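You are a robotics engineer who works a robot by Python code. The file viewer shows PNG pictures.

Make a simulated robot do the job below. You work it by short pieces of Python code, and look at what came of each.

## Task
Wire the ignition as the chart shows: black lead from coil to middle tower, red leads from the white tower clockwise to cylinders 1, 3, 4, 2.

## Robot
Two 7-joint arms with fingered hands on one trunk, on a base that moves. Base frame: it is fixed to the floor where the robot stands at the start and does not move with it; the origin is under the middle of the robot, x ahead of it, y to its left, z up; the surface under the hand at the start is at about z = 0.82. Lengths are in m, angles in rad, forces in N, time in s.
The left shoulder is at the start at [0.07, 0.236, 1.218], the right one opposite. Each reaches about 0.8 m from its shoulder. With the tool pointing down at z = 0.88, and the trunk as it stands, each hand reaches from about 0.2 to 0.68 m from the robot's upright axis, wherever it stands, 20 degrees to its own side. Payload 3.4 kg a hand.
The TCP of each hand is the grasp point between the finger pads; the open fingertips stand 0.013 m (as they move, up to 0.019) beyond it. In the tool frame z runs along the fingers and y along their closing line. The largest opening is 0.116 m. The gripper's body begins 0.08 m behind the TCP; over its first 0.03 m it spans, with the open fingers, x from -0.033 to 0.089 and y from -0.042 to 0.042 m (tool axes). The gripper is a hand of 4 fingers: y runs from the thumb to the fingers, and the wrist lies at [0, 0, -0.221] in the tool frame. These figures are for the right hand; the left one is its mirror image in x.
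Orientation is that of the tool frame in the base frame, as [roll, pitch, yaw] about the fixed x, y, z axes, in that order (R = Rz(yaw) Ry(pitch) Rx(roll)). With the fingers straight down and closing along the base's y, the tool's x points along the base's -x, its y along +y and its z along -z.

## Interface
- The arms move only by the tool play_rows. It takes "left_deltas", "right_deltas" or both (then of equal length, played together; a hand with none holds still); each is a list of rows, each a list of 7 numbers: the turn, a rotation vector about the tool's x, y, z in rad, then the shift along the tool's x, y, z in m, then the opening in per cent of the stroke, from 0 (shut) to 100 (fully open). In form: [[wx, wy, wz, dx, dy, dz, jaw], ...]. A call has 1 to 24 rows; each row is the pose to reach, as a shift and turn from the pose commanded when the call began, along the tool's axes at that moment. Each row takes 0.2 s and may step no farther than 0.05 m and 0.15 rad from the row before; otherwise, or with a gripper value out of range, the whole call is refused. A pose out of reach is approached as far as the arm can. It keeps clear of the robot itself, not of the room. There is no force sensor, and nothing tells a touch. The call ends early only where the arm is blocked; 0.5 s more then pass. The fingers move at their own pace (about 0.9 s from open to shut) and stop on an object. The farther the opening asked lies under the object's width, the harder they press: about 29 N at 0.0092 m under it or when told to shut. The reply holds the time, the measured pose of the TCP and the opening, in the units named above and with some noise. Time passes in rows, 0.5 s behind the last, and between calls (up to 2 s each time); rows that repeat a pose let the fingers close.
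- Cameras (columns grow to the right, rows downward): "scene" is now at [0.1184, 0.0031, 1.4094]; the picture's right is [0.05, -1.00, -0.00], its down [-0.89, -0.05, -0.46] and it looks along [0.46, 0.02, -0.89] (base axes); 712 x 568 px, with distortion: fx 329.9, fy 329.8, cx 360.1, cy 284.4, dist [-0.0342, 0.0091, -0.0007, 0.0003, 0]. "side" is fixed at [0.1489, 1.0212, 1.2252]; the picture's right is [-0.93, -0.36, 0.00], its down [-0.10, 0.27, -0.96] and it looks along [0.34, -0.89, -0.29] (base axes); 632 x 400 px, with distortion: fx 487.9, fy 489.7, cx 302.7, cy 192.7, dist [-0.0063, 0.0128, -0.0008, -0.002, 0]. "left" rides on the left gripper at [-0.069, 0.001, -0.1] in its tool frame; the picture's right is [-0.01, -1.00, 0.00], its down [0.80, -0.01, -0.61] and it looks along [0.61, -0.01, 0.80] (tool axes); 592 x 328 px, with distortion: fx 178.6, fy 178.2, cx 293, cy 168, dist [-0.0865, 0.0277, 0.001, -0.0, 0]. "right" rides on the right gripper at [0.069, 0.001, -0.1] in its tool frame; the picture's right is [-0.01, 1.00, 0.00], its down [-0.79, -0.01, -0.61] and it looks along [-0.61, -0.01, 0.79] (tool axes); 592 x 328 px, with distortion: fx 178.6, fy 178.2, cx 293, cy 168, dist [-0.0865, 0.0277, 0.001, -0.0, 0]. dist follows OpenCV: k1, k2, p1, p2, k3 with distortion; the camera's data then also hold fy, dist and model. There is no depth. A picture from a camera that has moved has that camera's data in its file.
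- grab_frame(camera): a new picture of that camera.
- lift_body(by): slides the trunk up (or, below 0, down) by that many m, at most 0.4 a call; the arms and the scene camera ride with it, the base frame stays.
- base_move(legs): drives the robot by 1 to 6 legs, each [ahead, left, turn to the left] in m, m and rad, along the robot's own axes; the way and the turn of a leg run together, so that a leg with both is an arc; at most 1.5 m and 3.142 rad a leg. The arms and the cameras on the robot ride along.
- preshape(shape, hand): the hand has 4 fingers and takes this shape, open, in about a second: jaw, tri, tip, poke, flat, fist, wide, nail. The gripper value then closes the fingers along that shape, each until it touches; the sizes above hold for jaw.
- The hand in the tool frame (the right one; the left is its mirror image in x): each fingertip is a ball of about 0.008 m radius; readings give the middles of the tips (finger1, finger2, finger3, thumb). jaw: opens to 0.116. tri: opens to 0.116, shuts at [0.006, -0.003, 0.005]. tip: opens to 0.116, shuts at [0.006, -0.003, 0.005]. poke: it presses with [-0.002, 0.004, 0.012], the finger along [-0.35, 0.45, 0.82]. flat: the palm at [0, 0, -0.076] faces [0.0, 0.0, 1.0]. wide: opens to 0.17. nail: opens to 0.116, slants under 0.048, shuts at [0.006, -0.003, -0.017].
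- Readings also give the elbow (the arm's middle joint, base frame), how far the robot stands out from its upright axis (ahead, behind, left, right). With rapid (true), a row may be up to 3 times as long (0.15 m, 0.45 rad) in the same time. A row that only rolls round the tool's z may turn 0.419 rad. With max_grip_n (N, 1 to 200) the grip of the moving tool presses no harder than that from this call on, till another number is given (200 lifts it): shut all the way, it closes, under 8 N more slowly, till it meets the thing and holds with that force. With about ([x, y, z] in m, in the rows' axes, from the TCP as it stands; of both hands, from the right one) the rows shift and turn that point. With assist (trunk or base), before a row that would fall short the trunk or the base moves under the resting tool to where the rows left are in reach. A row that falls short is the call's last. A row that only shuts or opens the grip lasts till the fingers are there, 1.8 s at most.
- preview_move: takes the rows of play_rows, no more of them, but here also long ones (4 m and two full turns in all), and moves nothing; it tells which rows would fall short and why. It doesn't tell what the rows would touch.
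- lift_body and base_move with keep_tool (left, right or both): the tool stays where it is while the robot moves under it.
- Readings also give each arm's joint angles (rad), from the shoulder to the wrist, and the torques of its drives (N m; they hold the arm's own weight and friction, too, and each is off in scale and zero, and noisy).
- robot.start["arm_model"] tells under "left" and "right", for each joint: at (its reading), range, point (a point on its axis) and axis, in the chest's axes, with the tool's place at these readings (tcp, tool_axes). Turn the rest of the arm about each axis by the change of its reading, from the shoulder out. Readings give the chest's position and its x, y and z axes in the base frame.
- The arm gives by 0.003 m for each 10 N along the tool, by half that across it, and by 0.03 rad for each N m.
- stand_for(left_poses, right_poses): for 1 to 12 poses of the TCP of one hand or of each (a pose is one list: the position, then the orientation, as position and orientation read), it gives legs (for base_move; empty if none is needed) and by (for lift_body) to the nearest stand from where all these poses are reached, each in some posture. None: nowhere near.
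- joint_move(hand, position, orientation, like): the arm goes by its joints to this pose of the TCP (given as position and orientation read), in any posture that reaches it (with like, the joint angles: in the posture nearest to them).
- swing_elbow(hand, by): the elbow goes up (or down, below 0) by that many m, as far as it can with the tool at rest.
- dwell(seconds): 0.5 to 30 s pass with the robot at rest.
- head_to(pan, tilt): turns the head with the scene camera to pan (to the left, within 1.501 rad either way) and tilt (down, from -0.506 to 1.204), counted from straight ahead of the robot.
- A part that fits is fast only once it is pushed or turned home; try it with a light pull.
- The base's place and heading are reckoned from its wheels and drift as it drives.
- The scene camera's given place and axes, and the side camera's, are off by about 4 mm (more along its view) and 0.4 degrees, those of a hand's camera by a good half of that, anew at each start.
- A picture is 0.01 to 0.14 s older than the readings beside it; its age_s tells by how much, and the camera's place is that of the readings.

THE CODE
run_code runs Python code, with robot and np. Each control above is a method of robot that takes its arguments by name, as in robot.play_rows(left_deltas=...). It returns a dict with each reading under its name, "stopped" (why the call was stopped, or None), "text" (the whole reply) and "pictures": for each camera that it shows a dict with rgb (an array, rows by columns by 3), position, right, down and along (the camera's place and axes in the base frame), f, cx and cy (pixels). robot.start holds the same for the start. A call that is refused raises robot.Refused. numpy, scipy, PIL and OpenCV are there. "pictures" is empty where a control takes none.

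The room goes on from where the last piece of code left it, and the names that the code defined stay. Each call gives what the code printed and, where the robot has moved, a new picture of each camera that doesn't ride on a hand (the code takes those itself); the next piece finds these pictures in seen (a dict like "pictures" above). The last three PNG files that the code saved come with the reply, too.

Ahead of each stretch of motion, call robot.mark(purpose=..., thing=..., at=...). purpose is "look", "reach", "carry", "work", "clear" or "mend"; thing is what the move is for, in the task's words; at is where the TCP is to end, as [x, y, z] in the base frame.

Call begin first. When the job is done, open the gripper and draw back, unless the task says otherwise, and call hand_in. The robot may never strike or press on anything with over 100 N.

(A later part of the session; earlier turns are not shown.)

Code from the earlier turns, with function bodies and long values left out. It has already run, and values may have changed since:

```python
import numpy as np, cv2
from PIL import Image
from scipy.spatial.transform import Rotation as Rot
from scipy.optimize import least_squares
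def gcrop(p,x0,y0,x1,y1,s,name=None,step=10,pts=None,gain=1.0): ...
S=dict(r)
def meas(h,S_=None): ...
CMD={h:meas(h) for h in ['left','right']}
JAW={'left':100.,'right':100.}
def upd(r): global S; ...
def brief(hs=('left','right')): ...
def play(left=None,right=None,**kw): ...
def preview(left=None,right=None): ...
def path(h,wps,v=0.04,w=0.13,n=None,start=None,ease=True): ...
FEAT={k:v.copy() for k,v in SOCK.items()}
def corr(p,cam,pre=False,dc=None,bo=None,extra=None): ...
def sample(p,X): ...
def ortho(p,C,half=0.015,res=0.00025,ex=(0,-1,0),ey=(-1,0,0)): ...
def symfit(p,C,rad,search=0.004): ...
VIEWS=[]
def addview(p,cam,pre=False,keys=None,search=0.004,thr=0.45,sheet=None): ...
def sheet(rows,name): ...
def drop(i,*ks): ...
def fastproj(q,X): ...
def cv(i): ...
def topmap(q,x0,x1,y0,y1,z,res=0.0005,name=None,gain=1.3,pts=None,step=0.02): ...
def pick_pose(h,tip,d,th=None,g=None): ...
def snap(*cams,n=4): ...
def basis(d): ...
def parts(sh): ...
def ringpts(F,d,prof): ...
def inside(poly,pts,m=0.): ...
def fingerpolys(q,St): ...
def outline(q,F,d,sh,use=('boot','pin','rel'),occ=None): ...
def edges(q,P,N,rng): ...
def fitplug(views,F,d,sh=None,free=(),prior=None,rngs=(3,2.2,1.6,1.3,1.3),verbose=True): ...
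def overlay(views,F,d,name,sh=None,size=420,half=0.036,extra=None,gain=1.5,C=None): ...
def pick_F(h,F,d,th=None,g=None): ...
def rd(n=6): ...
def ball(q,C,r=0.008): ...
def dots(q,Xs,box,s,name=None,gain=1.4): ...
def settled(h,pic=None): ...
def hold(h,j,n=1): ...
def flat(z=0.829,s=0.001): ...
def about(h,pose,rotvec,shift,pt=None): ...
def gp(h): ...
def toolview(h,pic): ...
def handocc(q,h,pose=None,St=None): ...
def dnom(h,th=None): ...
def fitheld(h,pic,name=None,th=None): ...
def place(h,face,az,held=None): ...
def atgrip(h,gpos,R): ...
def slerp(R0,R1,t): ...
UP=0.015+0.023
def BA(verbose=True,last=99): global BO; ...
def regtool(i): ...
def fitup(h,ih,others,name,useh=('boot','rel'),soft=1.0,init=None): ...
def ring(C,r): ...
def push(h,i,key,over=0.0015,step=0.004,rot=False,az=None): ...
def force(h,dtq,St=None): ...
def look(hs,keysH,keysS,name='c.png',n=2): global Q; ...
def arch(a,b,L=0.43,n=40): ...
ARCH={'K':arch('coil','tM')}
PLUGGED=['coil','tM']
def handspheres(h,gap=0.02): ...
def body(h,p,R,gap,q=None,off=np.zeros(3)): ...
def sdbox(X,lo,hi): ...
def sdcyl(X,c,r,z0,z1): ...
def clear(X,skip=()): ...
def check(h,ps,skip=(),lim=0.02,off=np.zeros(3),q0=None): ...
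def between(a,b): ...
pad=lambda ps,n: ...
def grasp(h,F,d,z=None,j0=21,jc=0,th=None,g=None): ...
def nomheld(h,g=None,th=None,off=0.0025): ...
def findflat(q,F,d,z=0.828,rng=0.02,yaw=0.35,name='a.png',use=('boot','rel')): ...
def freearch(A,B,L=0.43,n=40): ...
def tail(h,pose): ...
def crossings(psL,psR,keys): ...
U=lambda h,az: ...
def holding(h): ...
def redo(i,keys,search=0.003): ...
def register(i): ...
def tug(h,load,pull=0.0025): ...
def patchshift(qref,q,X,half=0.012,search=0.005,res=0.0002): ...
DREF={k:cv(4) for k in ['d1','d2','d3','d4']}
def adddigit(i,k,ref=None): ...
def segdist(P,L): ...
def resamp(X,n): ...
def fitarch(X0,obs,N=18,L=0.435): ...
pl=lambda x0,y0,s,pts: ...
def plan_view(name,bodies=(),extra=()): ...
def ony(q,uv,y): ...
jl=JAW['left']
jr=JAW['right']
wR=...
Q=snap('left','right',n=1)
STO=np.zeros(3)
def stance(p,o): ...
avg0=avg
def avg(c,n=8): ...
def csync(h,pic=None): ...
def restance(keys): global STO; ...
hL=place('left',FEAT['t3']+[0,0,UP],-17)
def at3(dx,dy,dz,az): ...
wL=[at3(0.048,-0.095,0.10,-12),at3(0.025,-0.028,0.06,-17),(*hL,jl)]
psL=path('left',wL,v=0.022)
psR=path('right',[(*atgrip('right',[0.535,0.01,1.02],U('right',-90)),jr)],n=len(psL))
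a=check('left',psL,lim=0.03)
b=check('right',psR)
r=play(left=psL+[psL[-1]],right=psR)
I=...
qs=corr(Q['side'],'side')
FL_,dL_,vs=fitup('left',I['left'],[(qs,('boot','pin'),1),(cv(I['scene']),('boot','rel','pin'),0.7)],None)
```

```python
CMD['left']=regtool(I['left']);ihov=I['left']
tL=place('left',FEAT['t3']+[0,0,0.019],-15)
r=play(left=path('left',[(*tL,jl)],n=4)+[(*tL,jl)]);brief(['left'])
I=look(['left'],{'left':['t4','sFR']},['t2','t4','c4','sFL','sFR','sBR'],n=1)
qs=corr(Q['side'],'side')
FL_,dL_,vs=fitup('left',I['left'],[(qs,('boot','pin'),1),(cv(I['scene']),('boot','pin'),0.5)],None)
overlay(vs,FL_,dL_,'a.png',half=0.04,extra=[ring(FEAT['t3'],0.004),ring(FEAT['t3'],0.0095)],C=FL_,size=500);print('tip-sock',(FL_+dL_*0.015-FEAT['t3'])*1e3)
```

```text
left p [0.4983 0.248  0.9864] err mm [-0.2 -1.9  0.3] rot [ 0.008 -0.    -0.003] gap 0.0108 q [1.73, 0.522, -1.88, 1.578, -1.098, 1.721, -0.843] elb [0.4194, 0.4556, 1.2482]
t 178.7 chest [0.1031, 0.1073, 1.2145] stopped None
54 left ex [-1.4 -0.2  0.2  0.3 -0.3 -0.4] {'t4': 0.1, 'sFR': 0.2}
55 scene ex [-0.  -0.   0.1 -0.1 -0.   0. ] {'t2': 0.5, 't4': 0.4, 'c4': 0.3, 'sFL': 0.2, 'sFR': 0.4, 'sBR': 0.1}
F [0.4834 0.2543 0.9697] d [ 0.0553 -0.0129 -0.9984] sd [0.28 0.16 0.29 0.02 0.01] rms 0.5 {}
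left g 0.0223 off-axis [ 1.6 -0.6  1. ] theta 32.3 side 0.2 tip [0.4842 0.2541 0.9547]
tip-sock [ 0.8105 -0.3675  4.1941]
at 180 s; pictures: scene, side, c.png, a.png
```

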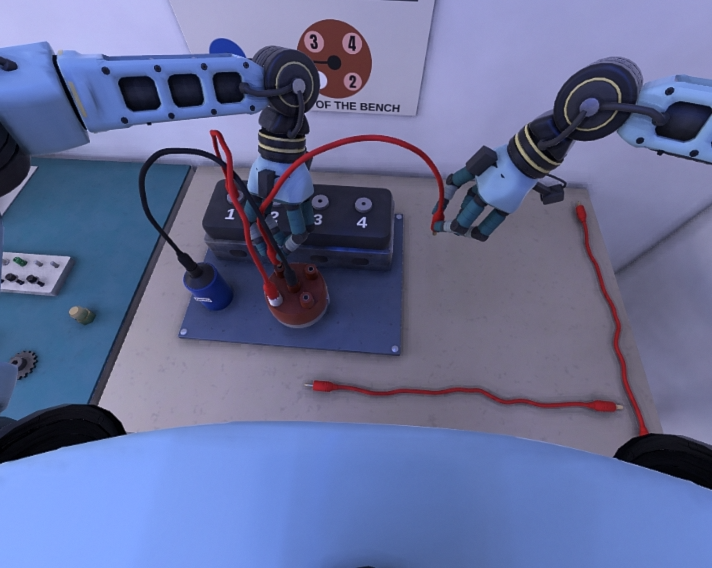

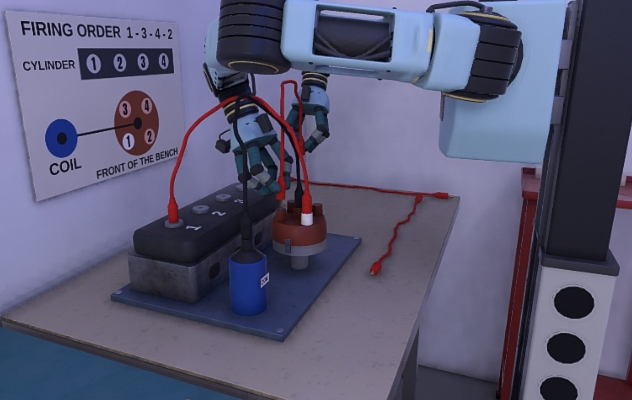

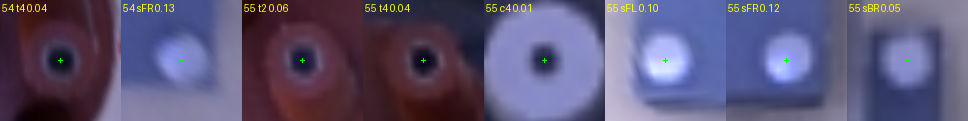

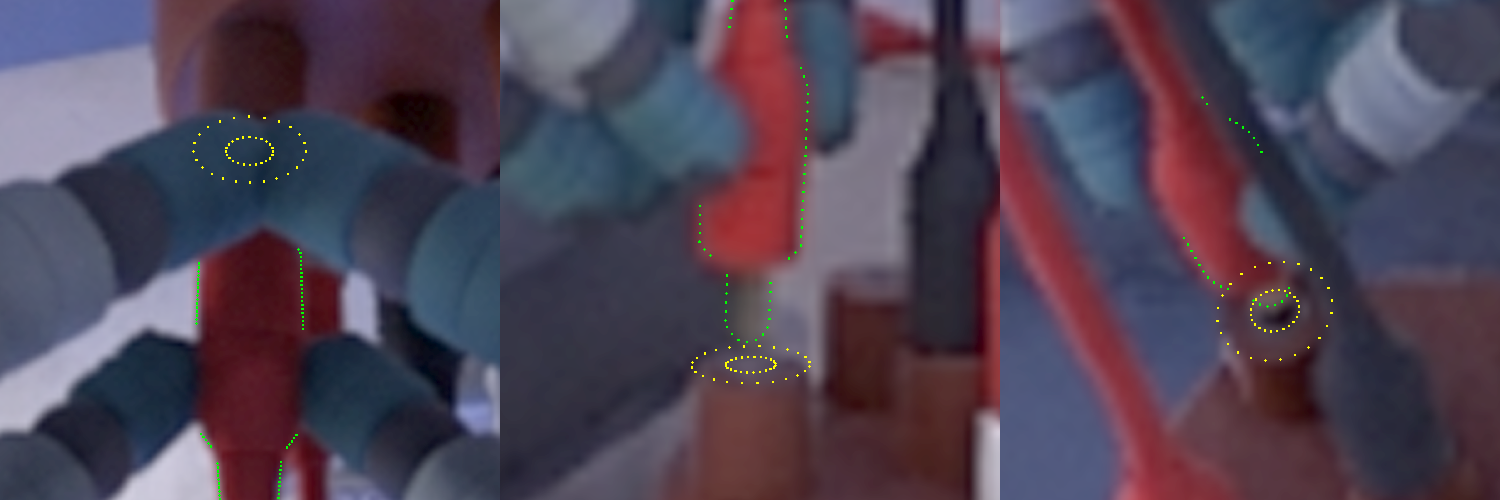

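```python
robot.mark(purpose="work",thing="red lead's plug into the rear-left tower",at=place('left',FEAT['t3'],-15)[0].tolist())
tq0=np.array(S['left_joint torques']);JAW['left']=0;z0=meas('left')[0][2]
r=play(left=push('left',I['left'],'t3',over=0.0085));brief(['left']);print(S['left_fingertips'],force('left',np.array(S['left_joint torques'])-tq0)[0],'down',z0-meas('left')[0][2])
I=look(['left'],{'left':['t4','sFR']},['t2','t4','c4','sFL','sFR','sBR'],None,n=1)
print('tool-cmd',(regtool(I['left'])[0]-CMD['left'][0])*1e3)
qs=corr(Q['side'],'side')
FL_,dL_,vs=fitup('left',I['left'],[(qs,('boot','rel'),1)],None)
overlay(vs+[dict(q=cv(I['scene']))],FL_,dL_,'a.png',half=0.04,extra=[ring(FEAT['t3'],0.0095)],C=FL_,size=500);print('face-sock',(FL_-FEAT['t3'])*1e3)
gcrop(Q['side'],262,170,325,232,14,'b.png',gain=1.7,step=5)
```

```text
left p [0.4983 0.2493 0.9659] err mm [ 0.9 -0.8  7.4] rot [0.002 0.002 0.007] gap 0.0114 q [1.686, 0.513, -1.894, 1.559, -1.127, 1.688, -0.853] elb [0.4219, 0.454, 1.2359]
t 183.4 chest [0.1014, 0.1075, 1.2147] stopped None
[[-0.0193, 0.0038, 0.0003], [0.0195, 0.013, 0.0048], [0.0187, -0.0121, 0.0032], [-0.0187, -0.0064, 0.0014]] [ 1.5  1.5 17.9] down 0.020500000000000074
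56 left ex [ 5.  -4.7  2.  -1.1 -1.7  1. ] {'t4': 0.4, 'sFR': 3.1}
57 scene ex [-0.1 -0.1 -0.  -0.   0.   0.3] {'t2': 0.5, 't4': 0.8, 'c4': 0.8, 'sFL': 0.3, 'sFR': 0.7, 'sBR': 0.2}
tool-cmd [-1.3559 -4.2003  2.3234]
F [0.4819 0.2503 0.9458] d [-0.0508  0.0012 -0.9987] sd [0.64 0.25 0.35 0.02 0.01] rms 0.65 {}
left g 0.0206 off-axis [ 3.9 -0.9  1.9] theta 26.4 side -0.6 tip [0.4811 0.2503 0.9308]
face-sock [-1.553  -4.246  -4.7233]
at 185 s; pictures: scene, side, a.png, b.png
```

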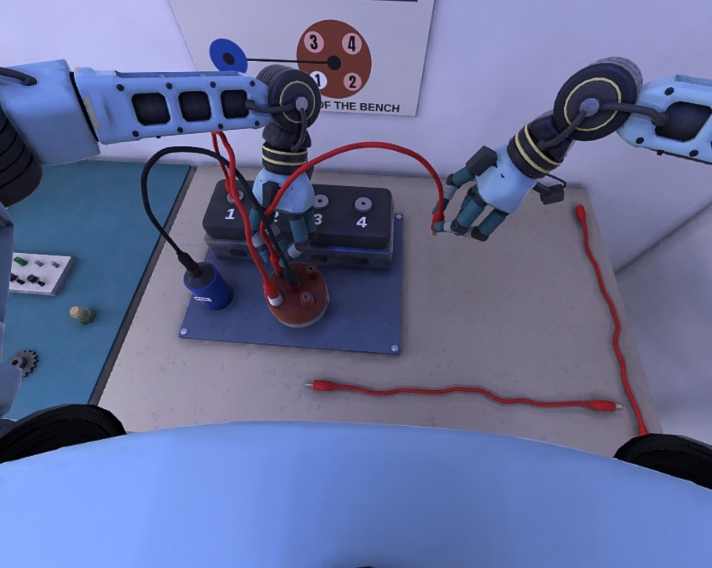

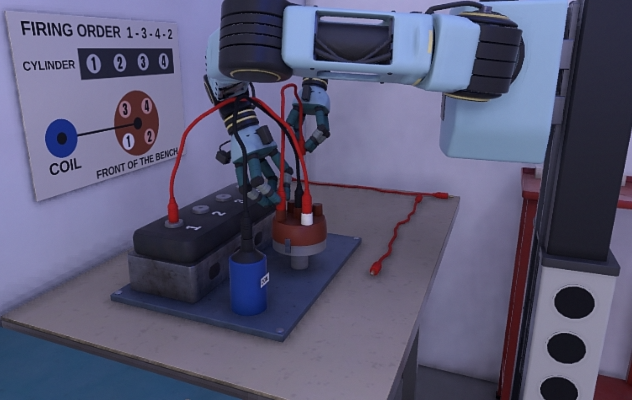

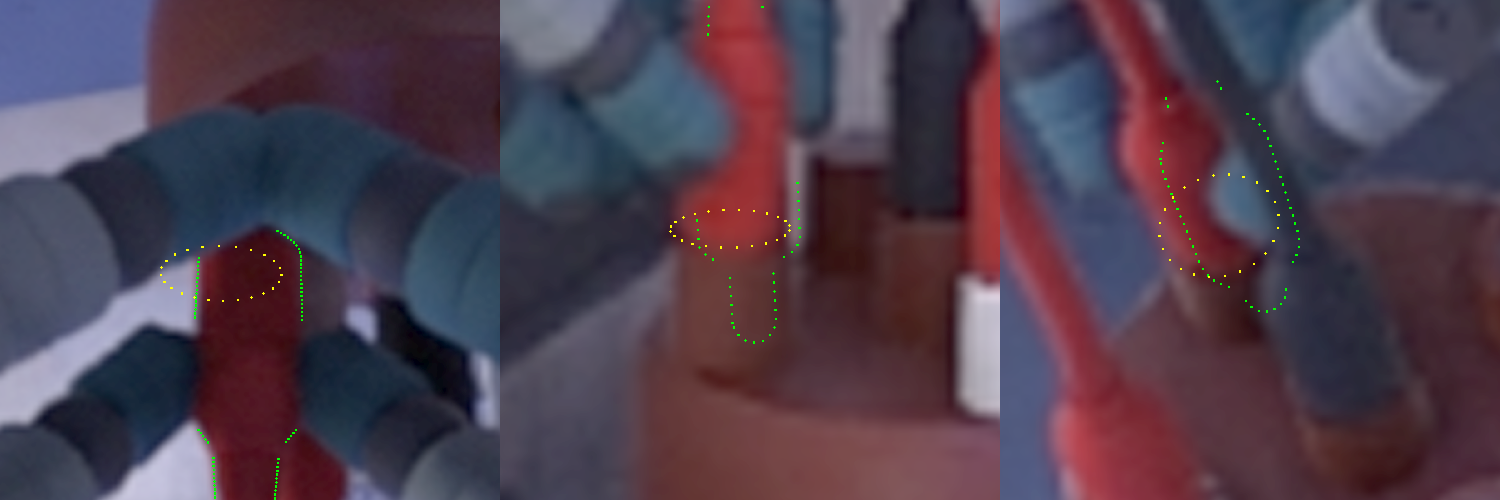

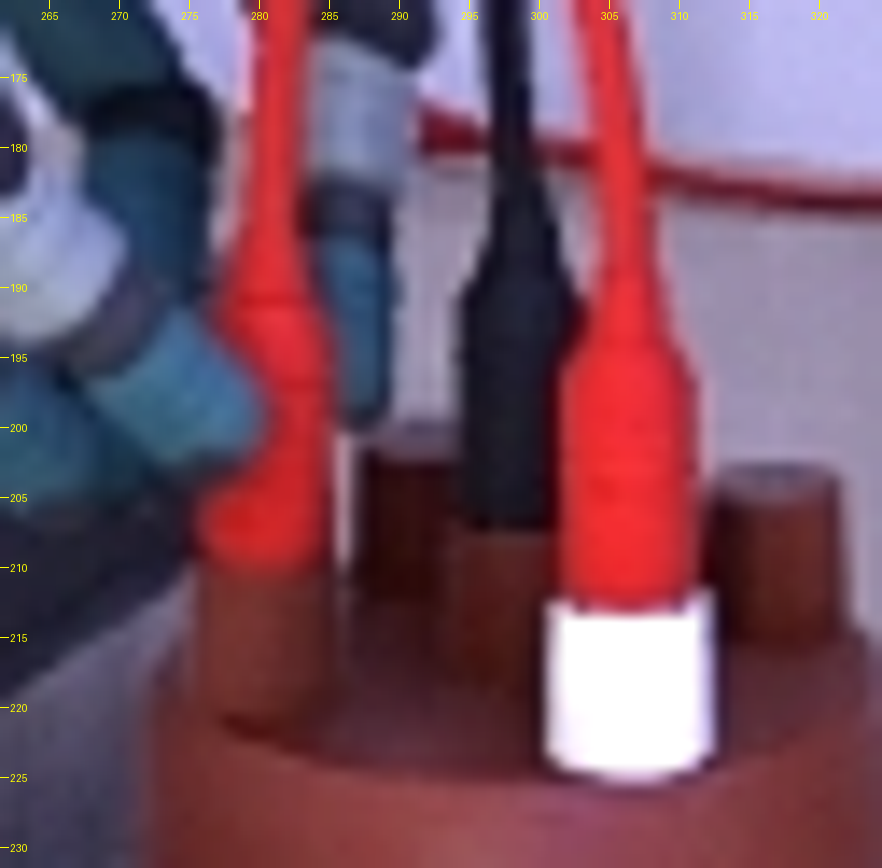

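```python
rose=tug('left',0.0074)
PLUGGED.append('t3')
CMD['left']=(regtool(54)[0]+(CMD['left'][0]-tL[0])*0+[0,0,0],CMD['left'][1]) if False else CMD['left']
pL0,RL0=CMD['left'];gL=pL0+RL0@gp('left');csync('right')
def tool(h,camaz,lean):
    """tool with its camera toward camaz and its body leaning toward that side by lean degrees"""
    a=np.radians(camaz);u=np.array([np.cos(a),np.sin(a),0]);l=np.radians(lean)
    z=-(u*np.sin(l)+np.array([0,0,np.cos(l)]));c=u*np.cos(l)-np.array([0,0,np.sin(l)]);x=c if h=='right' else -c
    return np.array([x,np.cross(z,x),z]).T
st=(pL0+[0,0,-0.002],RL0,21)
wL=[(*atgrip('left',gL+[0.03,-0.01,0.033],RL0),21),(*atgrip('left',gL+[0.07,-0.035,0.11],tool('left',-12,17)),21),(*atgrip('left',gL+[0.075,-0.02,0.235],tool('left',20,-6)),21),(*atgrip('left',[0.50,0.38,1.235],tool('left',60,-5)),21),(*atgrip('left',[0.425,0.49,1.13],tool('left',85,-5)),21)]
psL=[st,st]+path('left',wL,start=st,v=0.038,w=0.13)
hR=place('right',FEAT['c3']+[0,0,UP],-85)
psR=hold('right',jr,len(psL)-8)+path('right',[(*atgrip('right',[0.60,0.10,1.03],U('right',-87)),jr),(*hR,jr)],n=10)
ARCH['3']=freearch(FEAT['t3']+[0,0,0.043],tail('right',CMD['right']))
a=check('left',psL,skip=('t3',),lim=0.03);ARCH.pop('3');b=check('right',psR,lim=0.03);between(a,b)
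n=len(psR);print(n,preview(left=pad(psL,n),right=psR)[:400])
```

```text
tug: hand rose 1.0 mm of 9.9 force change [  1.   -2.4 -22.5]
left 21 rows; margin -0.03 {'cap': (0.015, 'finger', 1), 'tW': (0.03, 'finger', 1), 'tM': (0.001, 'finger', 0), 't4': (0.014, 'finger', 0), 'archK': (-0.003, 'forearm', 0), 'arch1': (-0.008, 'forearm', 0), 'arch3': (0.005, 'block', 0)}
right 23 rows; margin 0.54 {}
arms apart [0.17 0.17 0.16 0.15 0.15 0.15 0.16 0.16 0.18 0.19 0.21 0.23 0.26 0.28 0.3  0.32 0.33 0.33 0.34 0.34 0.35 0.33 0.32]
23 left hand would fall short: row 21, 22, 23 (row 21: joint 1, 6 at its end (1 is at the shoulder); short by 0.031 m and 0.07 rad; another posture of the arm reaches the last pose; with assist the robot looks for a place from which the rows are in reach)
left fingertips at the last pose, as now bent (base frame): [[0.421, 0.526, 1.138], [0.409, 0.489, 1.131], [0.434, 0.487, 1.131], [0.431, 0.525, 1.
at 190 s; pictures: scene, side
```

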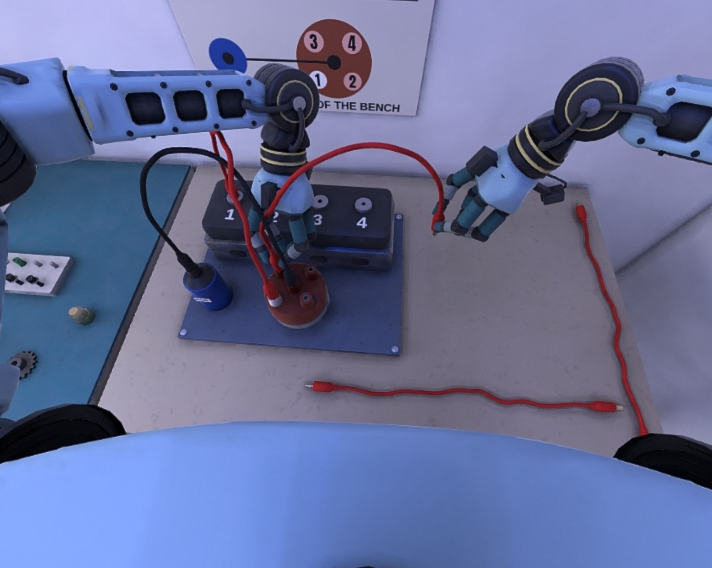

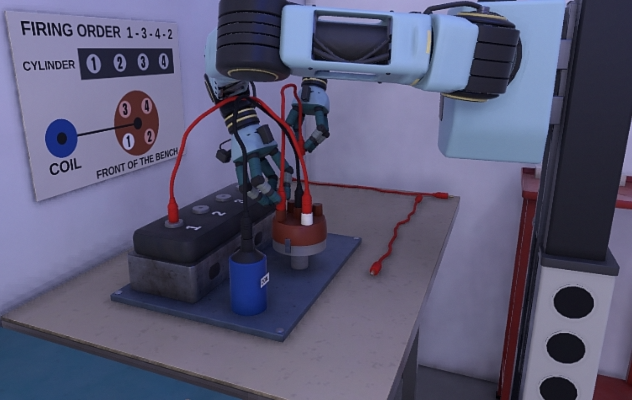

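```python
P=snap('scene','side',n=2)
Image.fromarray(np.uint8(np.clip(P['scene']['rgb'],0,255))).resize((1424,1136),Image.LANCZOS).save('a.png')
Image.fromarray(np.uint8(np.clip(P['side']['rgb'],0,255))).resize((1264,800),Image.LANCZOS).save('b.png')
brief()
```

```text
left p [0.4978 0.2477 0.9669] err mm [ 0.4 -2.4 -1.5] rot [-0.001 -0.006  0.01 ] gap 0.0113 q [1.695, 0.527, -1.888, 1.587, -1.129, 1.682, -0.836] elb [0.4182, 0.4596, 1.2371]
right p [ 0.5373 -0.0092  1.0149] err mm [ 0.5 -1.3  0.6] rot [0.003 0.004 0.   ] gap 0.007 q [1.906, 0.969, -1.958, 1.99, -1.15, 1.031, 0.869] elb [0.3434, -0.3381, 1.2619]
t 187.9 chest [0.1045, 0.1065, 1.2146] stopped None
at 193 s; pictures: a.png, b.png
```

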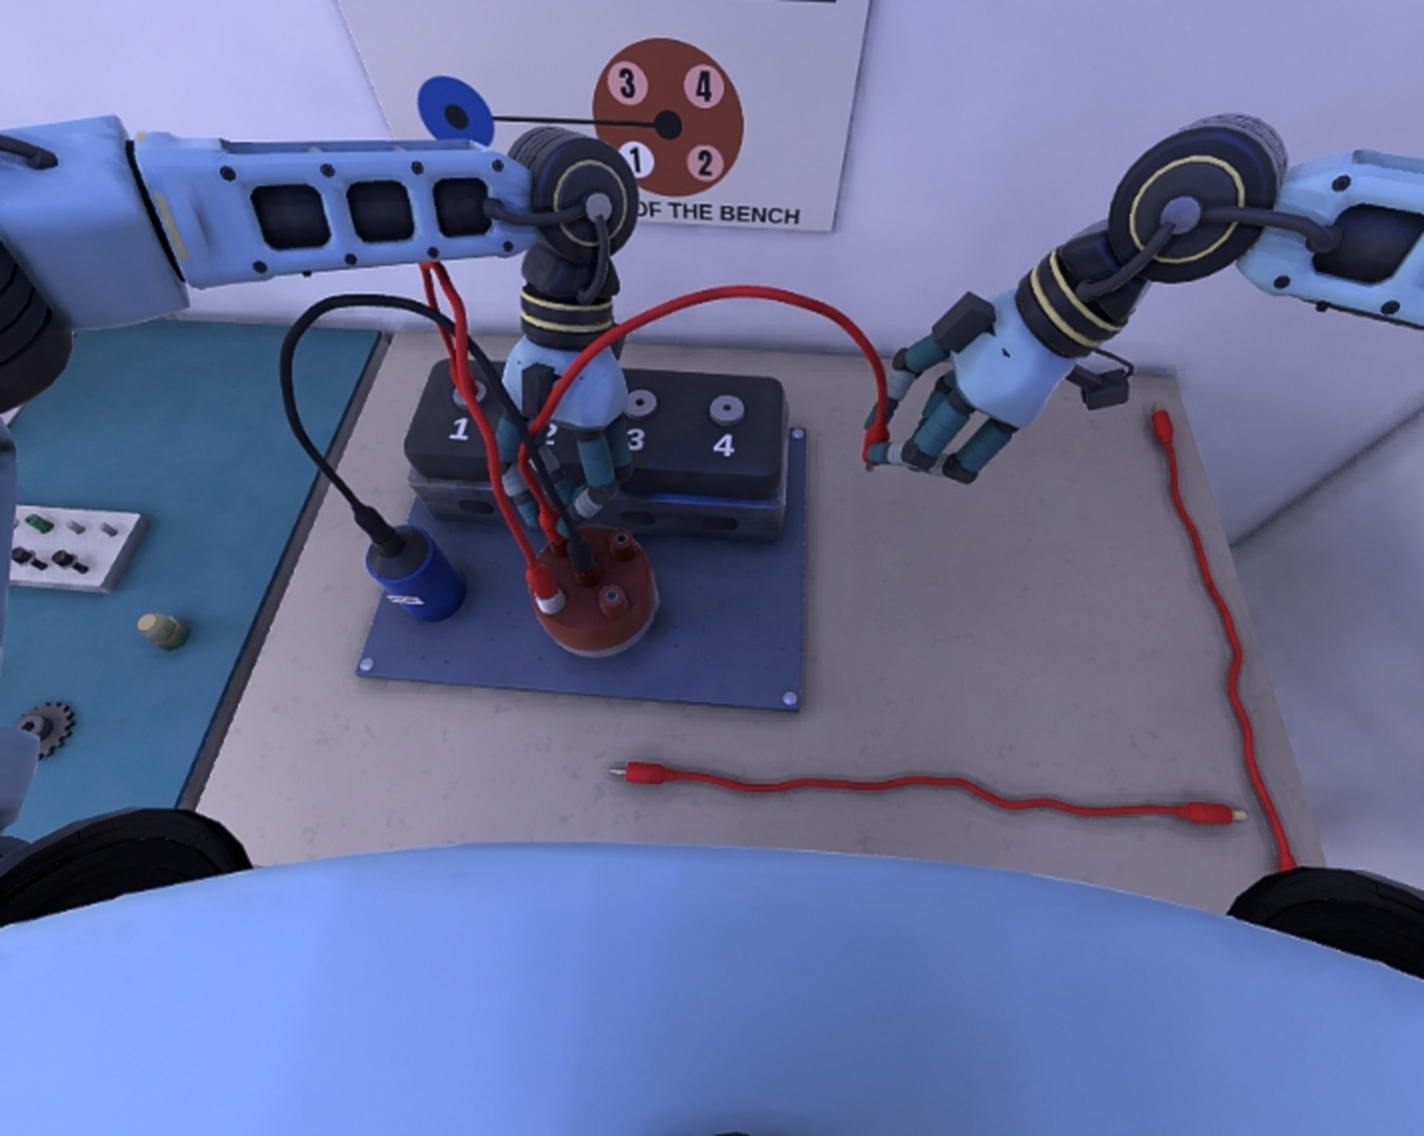

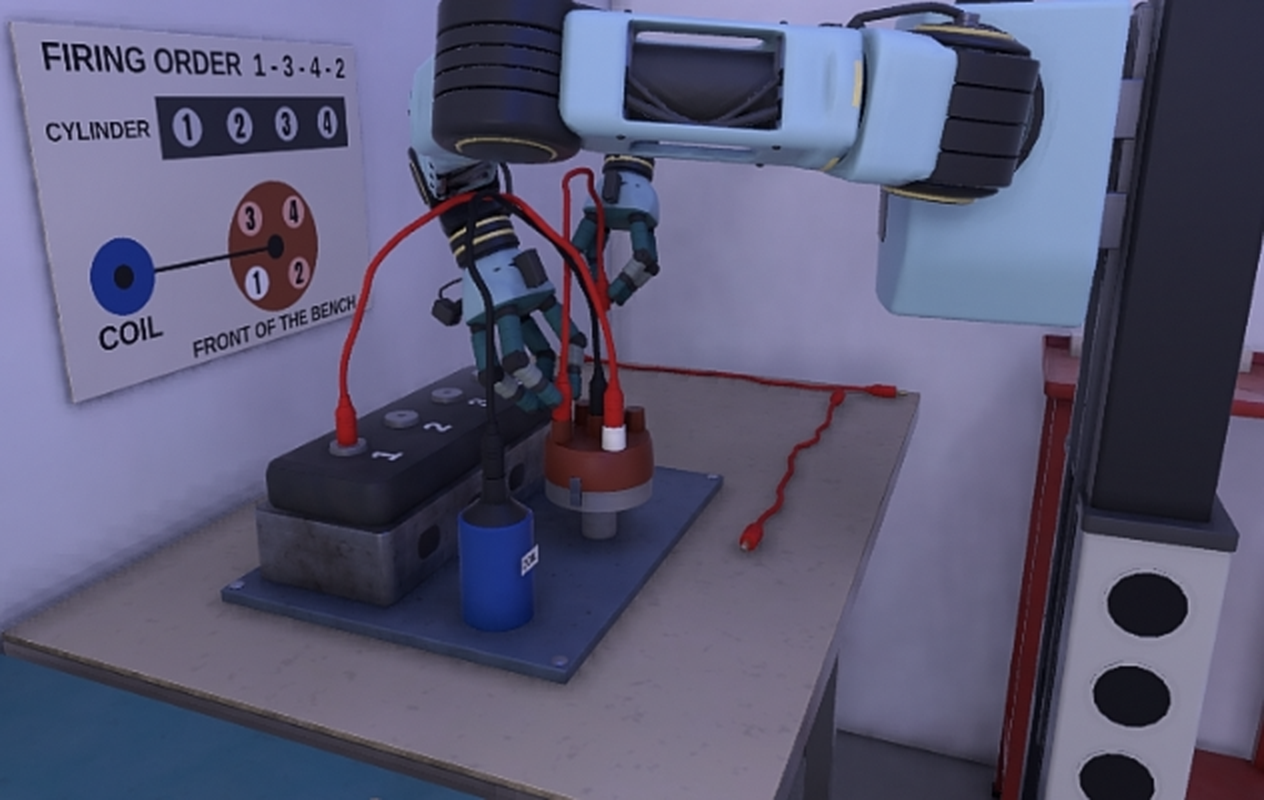

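```python
print(len(psL),len(psR))
print([np.round(p[0],3) for p in psL[:6]],[p[2] for p in psL[:6]])
rel=[(pL0-[0,0,0.002],RL0,0),(pL0-[0,0,0.002],RL0,21)]
psL=[(st[0],st[1],21)]+path('left',wL[:4],start=st,v=0.04)
hR=place('right',FEAT['c3']+[0,0,UP],-85)
p1=atgrip('right',[0.60,0.10,1.03],slerp(CMD['right'][1],hR[1],0.6))
pr=path('right',[(*p1,jr),(*hR,jr)],v=0.03)
k=len(psL)-6
psR=hold('right',jr,k)+pr
n=max(len(psL),len(psR));print(len(psL),len(psR))
a=check('left',pad(psL,n),skip=('t3',));b=check('right',pad(psR,n));between(a,b)
print(preview(pad(psL,n),pad(psR,n)))
```

```text
21 23
[array([0.497, 0.25 , 0.966]), array([0.497, 0.25 , 0.966]), array([0.52 , 0.243, 0.991]), array([0.539, 0.234, 1.018]), array([0.558, 0.223, 1.05 ]), array([0.568, 0.216, 1.08 ])] [21, 21, 21.0, 21.0, 21.0, 21.0]
16 18
left 18 rows; margin 0.03 {'cap': (0.015, 'finger', 0), 'tM': (0.001, 'finger', 0), 't4': (0.014, 'finger', 0), 'archK': (-0.003, 'forearm', 0), 'arch1': (-0.008, 'forearm', 0)}
right 18 rows; margin 0.54 {}
arms apart [0.17 0.16 0.15 0.15 0.15 0.16 0.16 0.18 0.19 0.21 0.2  0.2  0.21 0.22 0.23 0.25 0.23 0.22]
every row is in reach
left fingertips at the last pose, as now bent (base frame): [[0.512, 0.413, 1.244], [0.486, 0.385, 1.236], [0.507, 0.373, 1.237], [0.521, 0.408, 1.243]]
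right fingertips at the last pose, as now bent (base frame): [[0.625, 0.168, 0.991], [0.616, 0.203, 1.005], [0.643, 0.205, 1.005], [0.636, 0.169, 0.991]]
at 196 s; pictures: scene, side
```

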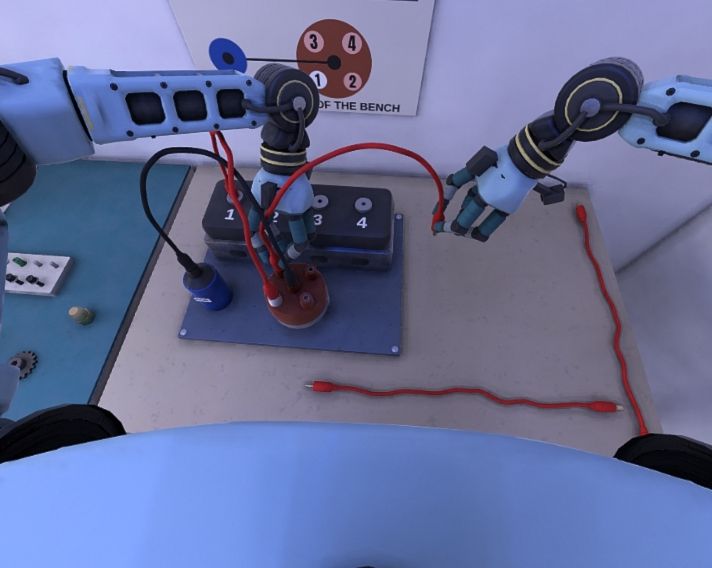

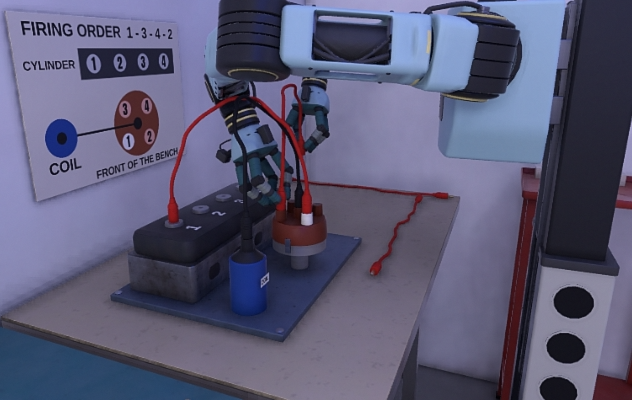

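```python
psL=[(st[0],st[1],21)]*2+path('left',wL[:4],start=st,v=0.04)
psR=hold('right',jr,len(psL)-6)+pr
robot.mark(purpose='clear',thing='red lead 3, plug in tower 3',at=[float(x) for x in psL[10][0]])
k=11
r=play(left=psL[:k])
robot.mark(purpose='carry',thing='red lead 3 to cylinder 3',at=[float(x) for x in hR[0]])
r=play(left=psL[k:],right=psR[k:]);brief()
print(holding('right'))
Q=snap('right','scene','side',n=2)
Image.fromarray(np.uint8(np.clip(Q['right']['rgb'],0,255))).resize((1184,656),Image.LANCZOS).save('a.png')
```

```text
left p [0.5051 0.3962 1.2418] err mm [-3.7  0.4 -0.1] rot [-0.004 -0.004  0.006] gap 0.024 q [2.47, 1.012, -1.869, 1.784, -1.1, 1.95, 0.251] elb [0.28, 0.5608, 1.3424]
right p [0.6312 0.1839 1.0026] err mm [-0.6 -3.   1.9] rot [-0.002  0.002  0.002] gap 0.007 q [1.7, 0.162, -1.819, 1.162, -1.04, 1.077, 0.777] elb [0.4445, -0.1445, 1.2435]
t 202.2 chest [0.1027, 0.1083, 1.2151] stopped None
True
at 202 s; pictures: scene, side, a.png
```

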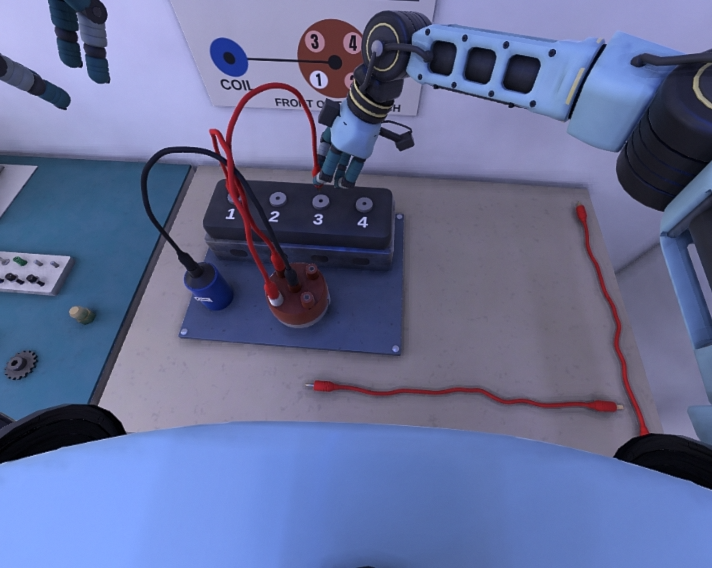

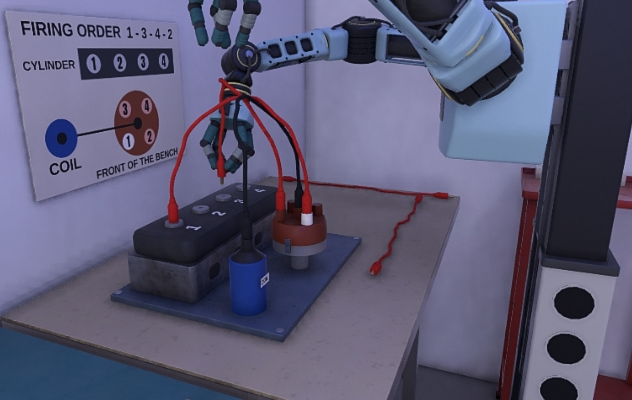

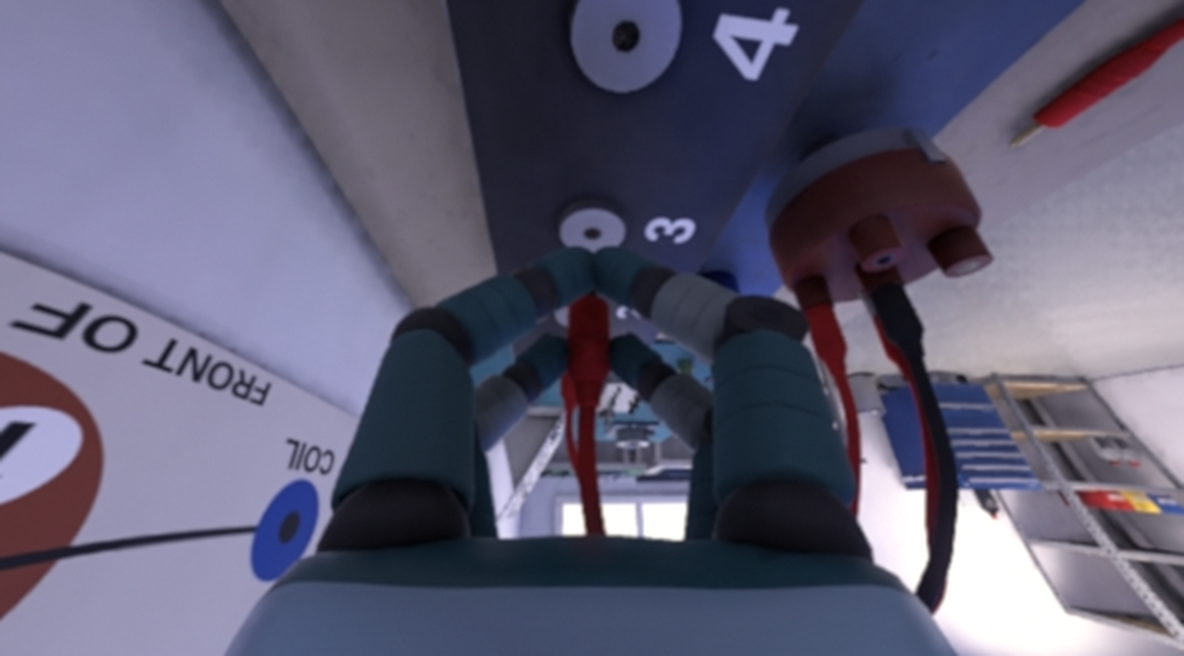

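```python
print(FEAT.keys(), DREF.keys())
idx=look(['right'],{'right':['c3','c4']},['c2','c3','c4','t2','t4']+[k for k in FEAT if k[0]=='s'][:0],name='c.png',n=2)
i=idx['right']
for k in ('d3','d4'):
    try: adddigit(i,k,DREF.get(k,cv(idx['scene'])))
    except Exception as e: print(k,e)
register(i)
F,d,vs=fitup('right',i,[(corr(Q['side'],'side'),('boot','pin','rel'),1),(cv(idx['scene']),('boot','pin','rel'),1)],None)
overlay(vs,F,d,'b.png')
print(F,d,FEAT['c3'])
```

```text
dict_keys(['c1', 'c2', 'c3', 'c4', 'coil', 'tW', 'tM', 't3', 't4', 't2', 'sFL', 'sFR', 'sBR', 'sBL', 'd1', 'd2', 'd3', 'd4']) dict_keys(['d1', 'd2', 'd3', 'd4'])
58 right ex [-1.8  0.8 -1.8 -0.6  0.5 -0.8] {'c3': 0.5, 'c4': 0.3}
59 scene ex [-0.2 -0.1  0.2 -0.2  0.   0.3] {'c2': 0.9, 'c3': 0.2, 'c4': 0.2, 't2': 0.4, 't4': 0.6}
d3 ncc 0.98 [0. 0. 0.]
d4 ncc 0.96 [0. 0. 0.]
58 right ex [-1.8  0.8 -1.8 -0.6  0.5 -0.8] {'c3': 0.5, 'c4': 0.3, 'd3': 0.0, 'd4': 0.0}
F [0.6312 0.2051 0.9839] d [-0.0042  0.0192 -0.9998] sd [0.11 0.34 0.24 0.01 0.01] rms 0.6 {}
right g 0.0242 off-axis [ 0.8  1.2 -0.4] theta 24.9 side 0.3 tip [0.6311 0.2054 0.9689]
[0.6312 0.2051 0.9839] [-0.0042  0.0192 -0.9998] [0.6293 0.2053 0.9442]
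at 202 s; pictures: c.png, b.png
```

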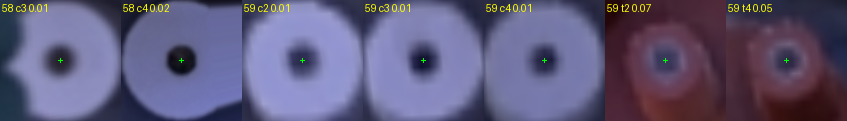

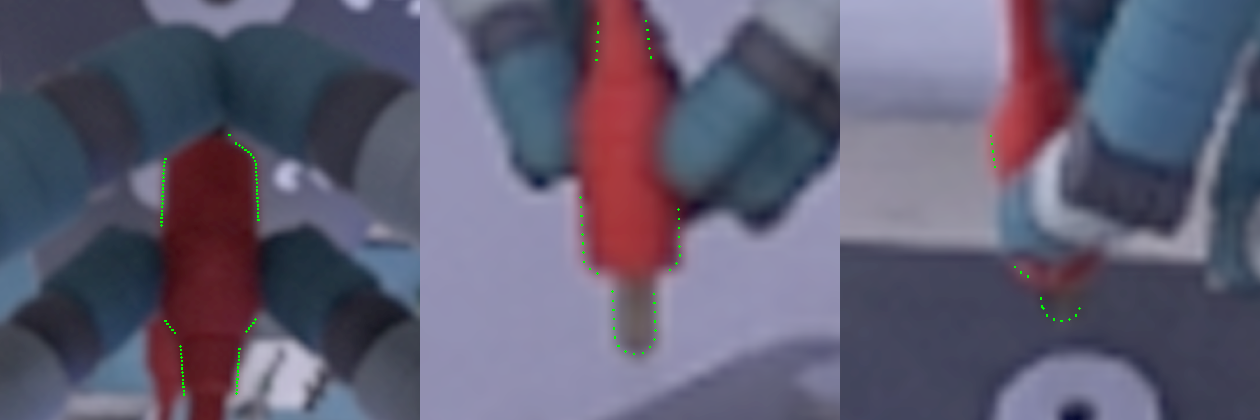

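```python
CMD['right']=regtool(i)
h2=place('right',FEAT['c3']+[0,0,0.019],-85)
ps=path('right',[(*h2,jr)],v=0.008)
check('right',ps+[(h2[0]-[0,0,0.019],h2[1],jr)],skip=('c3',))
robot.mark(purpose='carry',thing='red lead 3 to cylinder 3',at=[float(x) for x in h2[0]])
r=play(right=ps);brief(['right'])
idx=look(['right'],{'right':['c4']},['c2','c4','t2','t4'],name='c.png',n=2)
i=idx['right']
for k in ('d3','d4'): adddigit(i,k)
register(i)
F,d,vs=fitup('right',i,[(corr(Q['side'],'side'),('boot','pin','rel'),1),(cv(idx['scene']),('boot','pin','rel'),1)],None)
overlay(vs,F,d,'b.png',extra=ring(FEAT['c3'],0.004))
print(F,d,FEAT['c3'])
```

```text
right 4 rows; margin 0.55 {'engine': (0.007, 'finger', 3)}
right p [0.629  0.1856 0.9817] err mm [-1.9 -0.2 -1.1] rot [-0.001  0.012 -0.001] gap 0.007 q [1.672, 0.147, -1.838, 1.152, -1.058, 1.063, 0.768] elb [0.443, -0.138, 1.2366]
t 203.3 chest [0.1027, 0.1084, 1.2151] stopped None
60 right ex [-2.1 -0.3 -0.1  0.1 -0.4 -0.3] {'c4': 0.1}
61 scene ex [-0.1 -0.   0.2 -0.2 -0.   0.2] {'c2': 0.8, 'c4': 0.4, 't2': 0.7, 't4': 0.6}
d3 ncc 0.76 [ 0.  -1.2  0. ]
d4 ncc 0.96 [0.2 0.  0. ]
60 right ex [-2.1  0.2 -1.1 -1.4 -3.1 -0. ] {'c4': 0.9, 'd3': 1.3, 'd4': 1.0}
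F [0.6288 0.2056 0.9636] d [ 0.0007 -0.0015 -1.    ] sd [0.13 0.32 0.24 0.01 0.01] rms 0.52 {}
right g 0.0242 off-axis [ 1.1  1.1 -0.5] theta 25.0 side -0.1 tip [0.6288 0.2056 0.9486]
[0.6288 0.2056 0.9636] [ 0.0007 -0.0015 -1.    ] [0.6293 0.2053 0.9442]
at 204 s; pictures: scene, side, c.png, b.png
```

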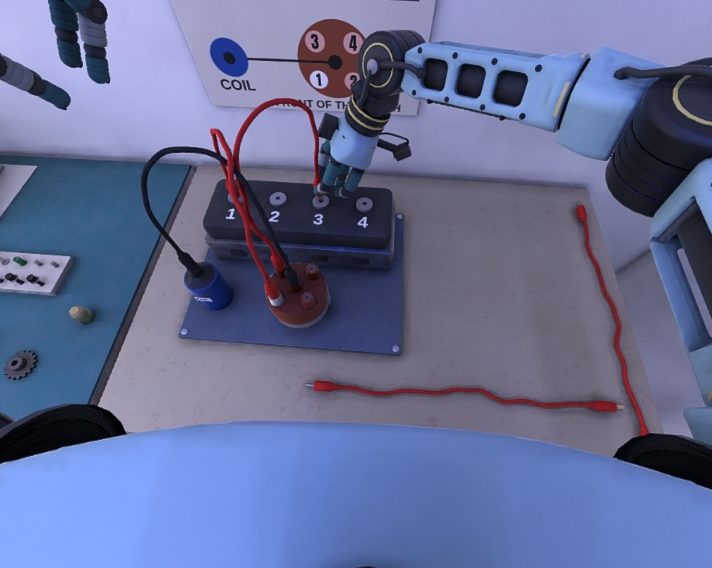

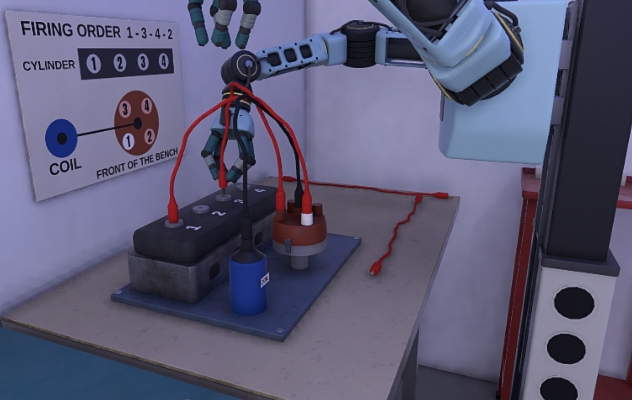

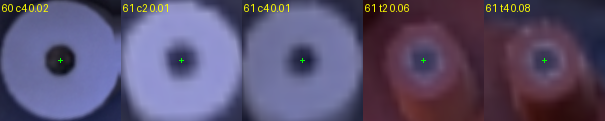

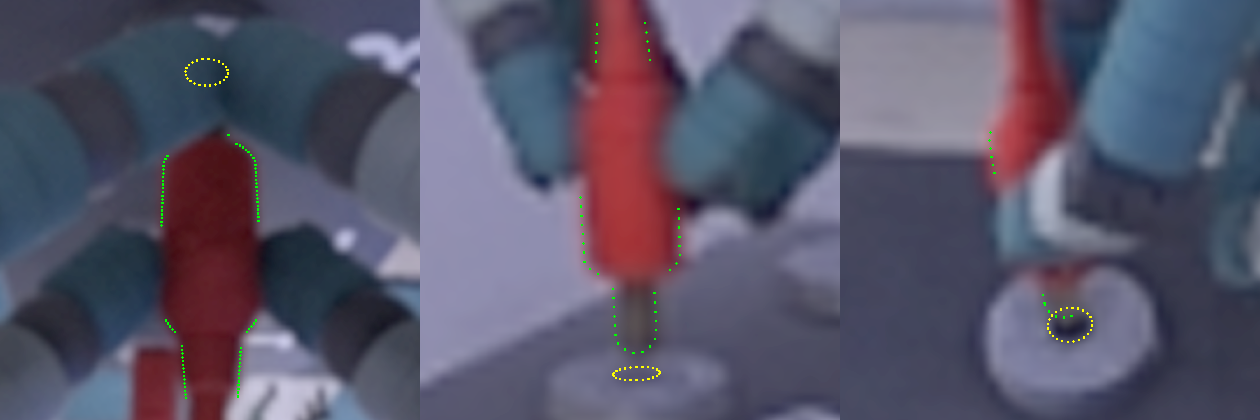

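```python
VIEWS[i]['obs'].pop('d3',None);register(i)
F,d,vs=fitup('right',i,[(corr(Q['side'],'side'),('boot','pin','rel'),1),(cv(idx['scene']),('boot','pin','rel'),1)],None)
JAW['right']=0
ps=push('right',i,'c3',over=0.008)
print([np.round(p[0],4) for p in ps])
z0=meas('right')[0][2];tq=np.array(S['right_joint torques'])
robot.mark(purpose='work',thing='press red lead 3 into cylinder 3',at=[float(x) for x in ps[-1][0]])
r=play(right=ps);brief(['right'])
print('down',(z0-meas('right')[0][2])*1e3,force('right',np.array(S['right_joint torques'])-tq))
Q=snap('right','scene','side',n=1)
qs=corr(Q['side'],'side');qc=corr(stance(Q['scene'],np.zeros(3)),'scene')
vs2=[dict(q=corr(Q['right'],'right'),use=('boot','rel')),dict(q=qs,use=('boot','rel')),dict(q=qc,use=('boot','rel'))]
overlay(vs2,FEAT['c3'],np.array([0,0,-1.]),'b.png')
```

```text
60 right ex [-2.2  0.  -0.5  0.1 -0.3 -0.2] {'c4': 0.2, 'd4': 0.1}
F [0.6286 0.2057 0.9631] d [ 0.0018 -0.0112 -0.9999] sd [0.13 0.33 0.23 0.01 0.01] rms 0.48 {}
right g 0.0241 off-axis [ 1.1  1.1 -0.5] theta 25.5 side -0.2 tip [0.6286 0.2056 0.9481]
[array([0.6309, 0.1859, 0.9817]), array([0.6309, 0.1859, 0.9802]), array([0.6309, 0.1859, 0.9767]), array([0.6309, 0.1859, 0.9732]), array([0.6309, 0.1859, 0.9697]), array([0.6309, 0.1859, 0.9662]), array([0.6309, 0.1859, 0.9627]), array([0.6309, 0.1858, 0.9592]), array([0.6309, 0.1858, 0.9557]), array([0.6309, 0.1858, 0.9557])]
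right p [0.6283 0.1855 0.9602] err mm [-2.6 -0.3  4.5] rot [0.011 0.001 0.001] gap 0.0077 q [1.644, 0.134, -1.878, 1.129, -1.037, 1.014, 0.731] elb [0.4455, -0.1378, 1.2269]
t 205.6 chest [0.1007, 0.1083, 1.2153] stopped None
down 21.499999999999964 (array([-2.8, -0.1, 12.4]), array([ 0.25, -0.11,  0.88,  0.93, -0.5 ,  0.03, -0.05]))
at 207 s; pictures: scene, side, b.png
```

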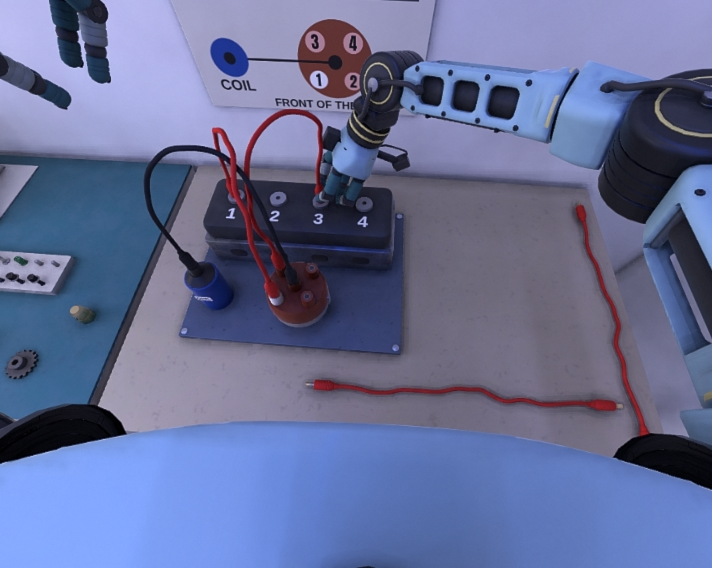

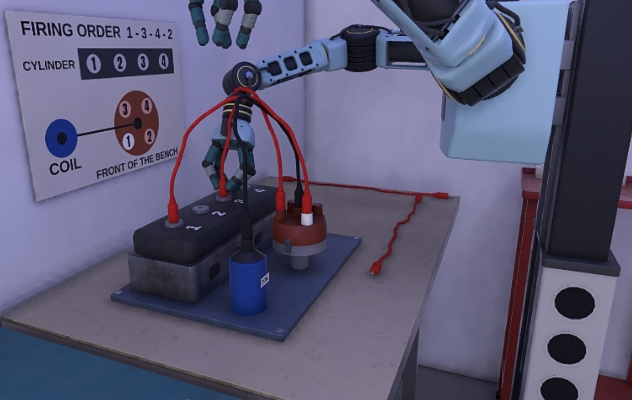

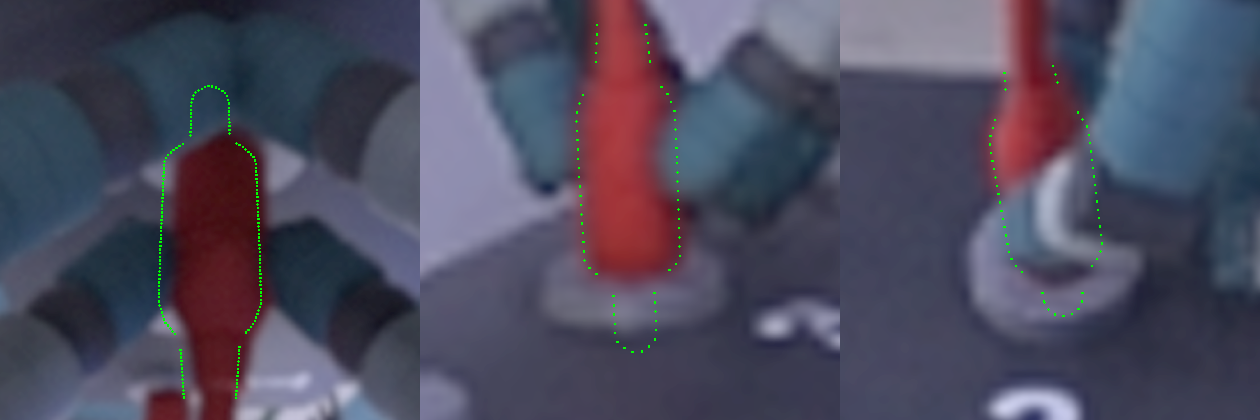

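```python
robot.mark(purpose='work',thing='light pull on red lead 3 at cylinder 3',at=[float(x) for x in CMD['right'][0]+[0,0,0.0095]])
tug('right',0.007)
Q=snap('side','scene',n=2)
qs=corr(Q['side'],'side');qc=corr(Q['scene'],'scene')
overlay([dict(q=qs,use=('boot','rel')),dict(q=qc,use=('boot','rel'))],FEAT['c3'],np.array([0,0,-1.]),'b.png')
PLUGGED=list(PLUGGED)+['c3'] if not isinstance(PLUGGED,set) else PLUGGED|{'c3'}
print(PLUGGED)
gcrop(Q['scene'],130,80,410,330,5,'a.png',step=20)
gcrop(Q['side'],150,60,340,260,6,'c.png',step=20)
```

```text
tug: hand rose 1.8 mm of 9.5 force change [  1.9   0.5 -13.6]
['coil', 'tM', 'tW', 'c1', 't3', 'c3']
at 211 s; pictures: scene, side, b.png, a.png, c.png
```

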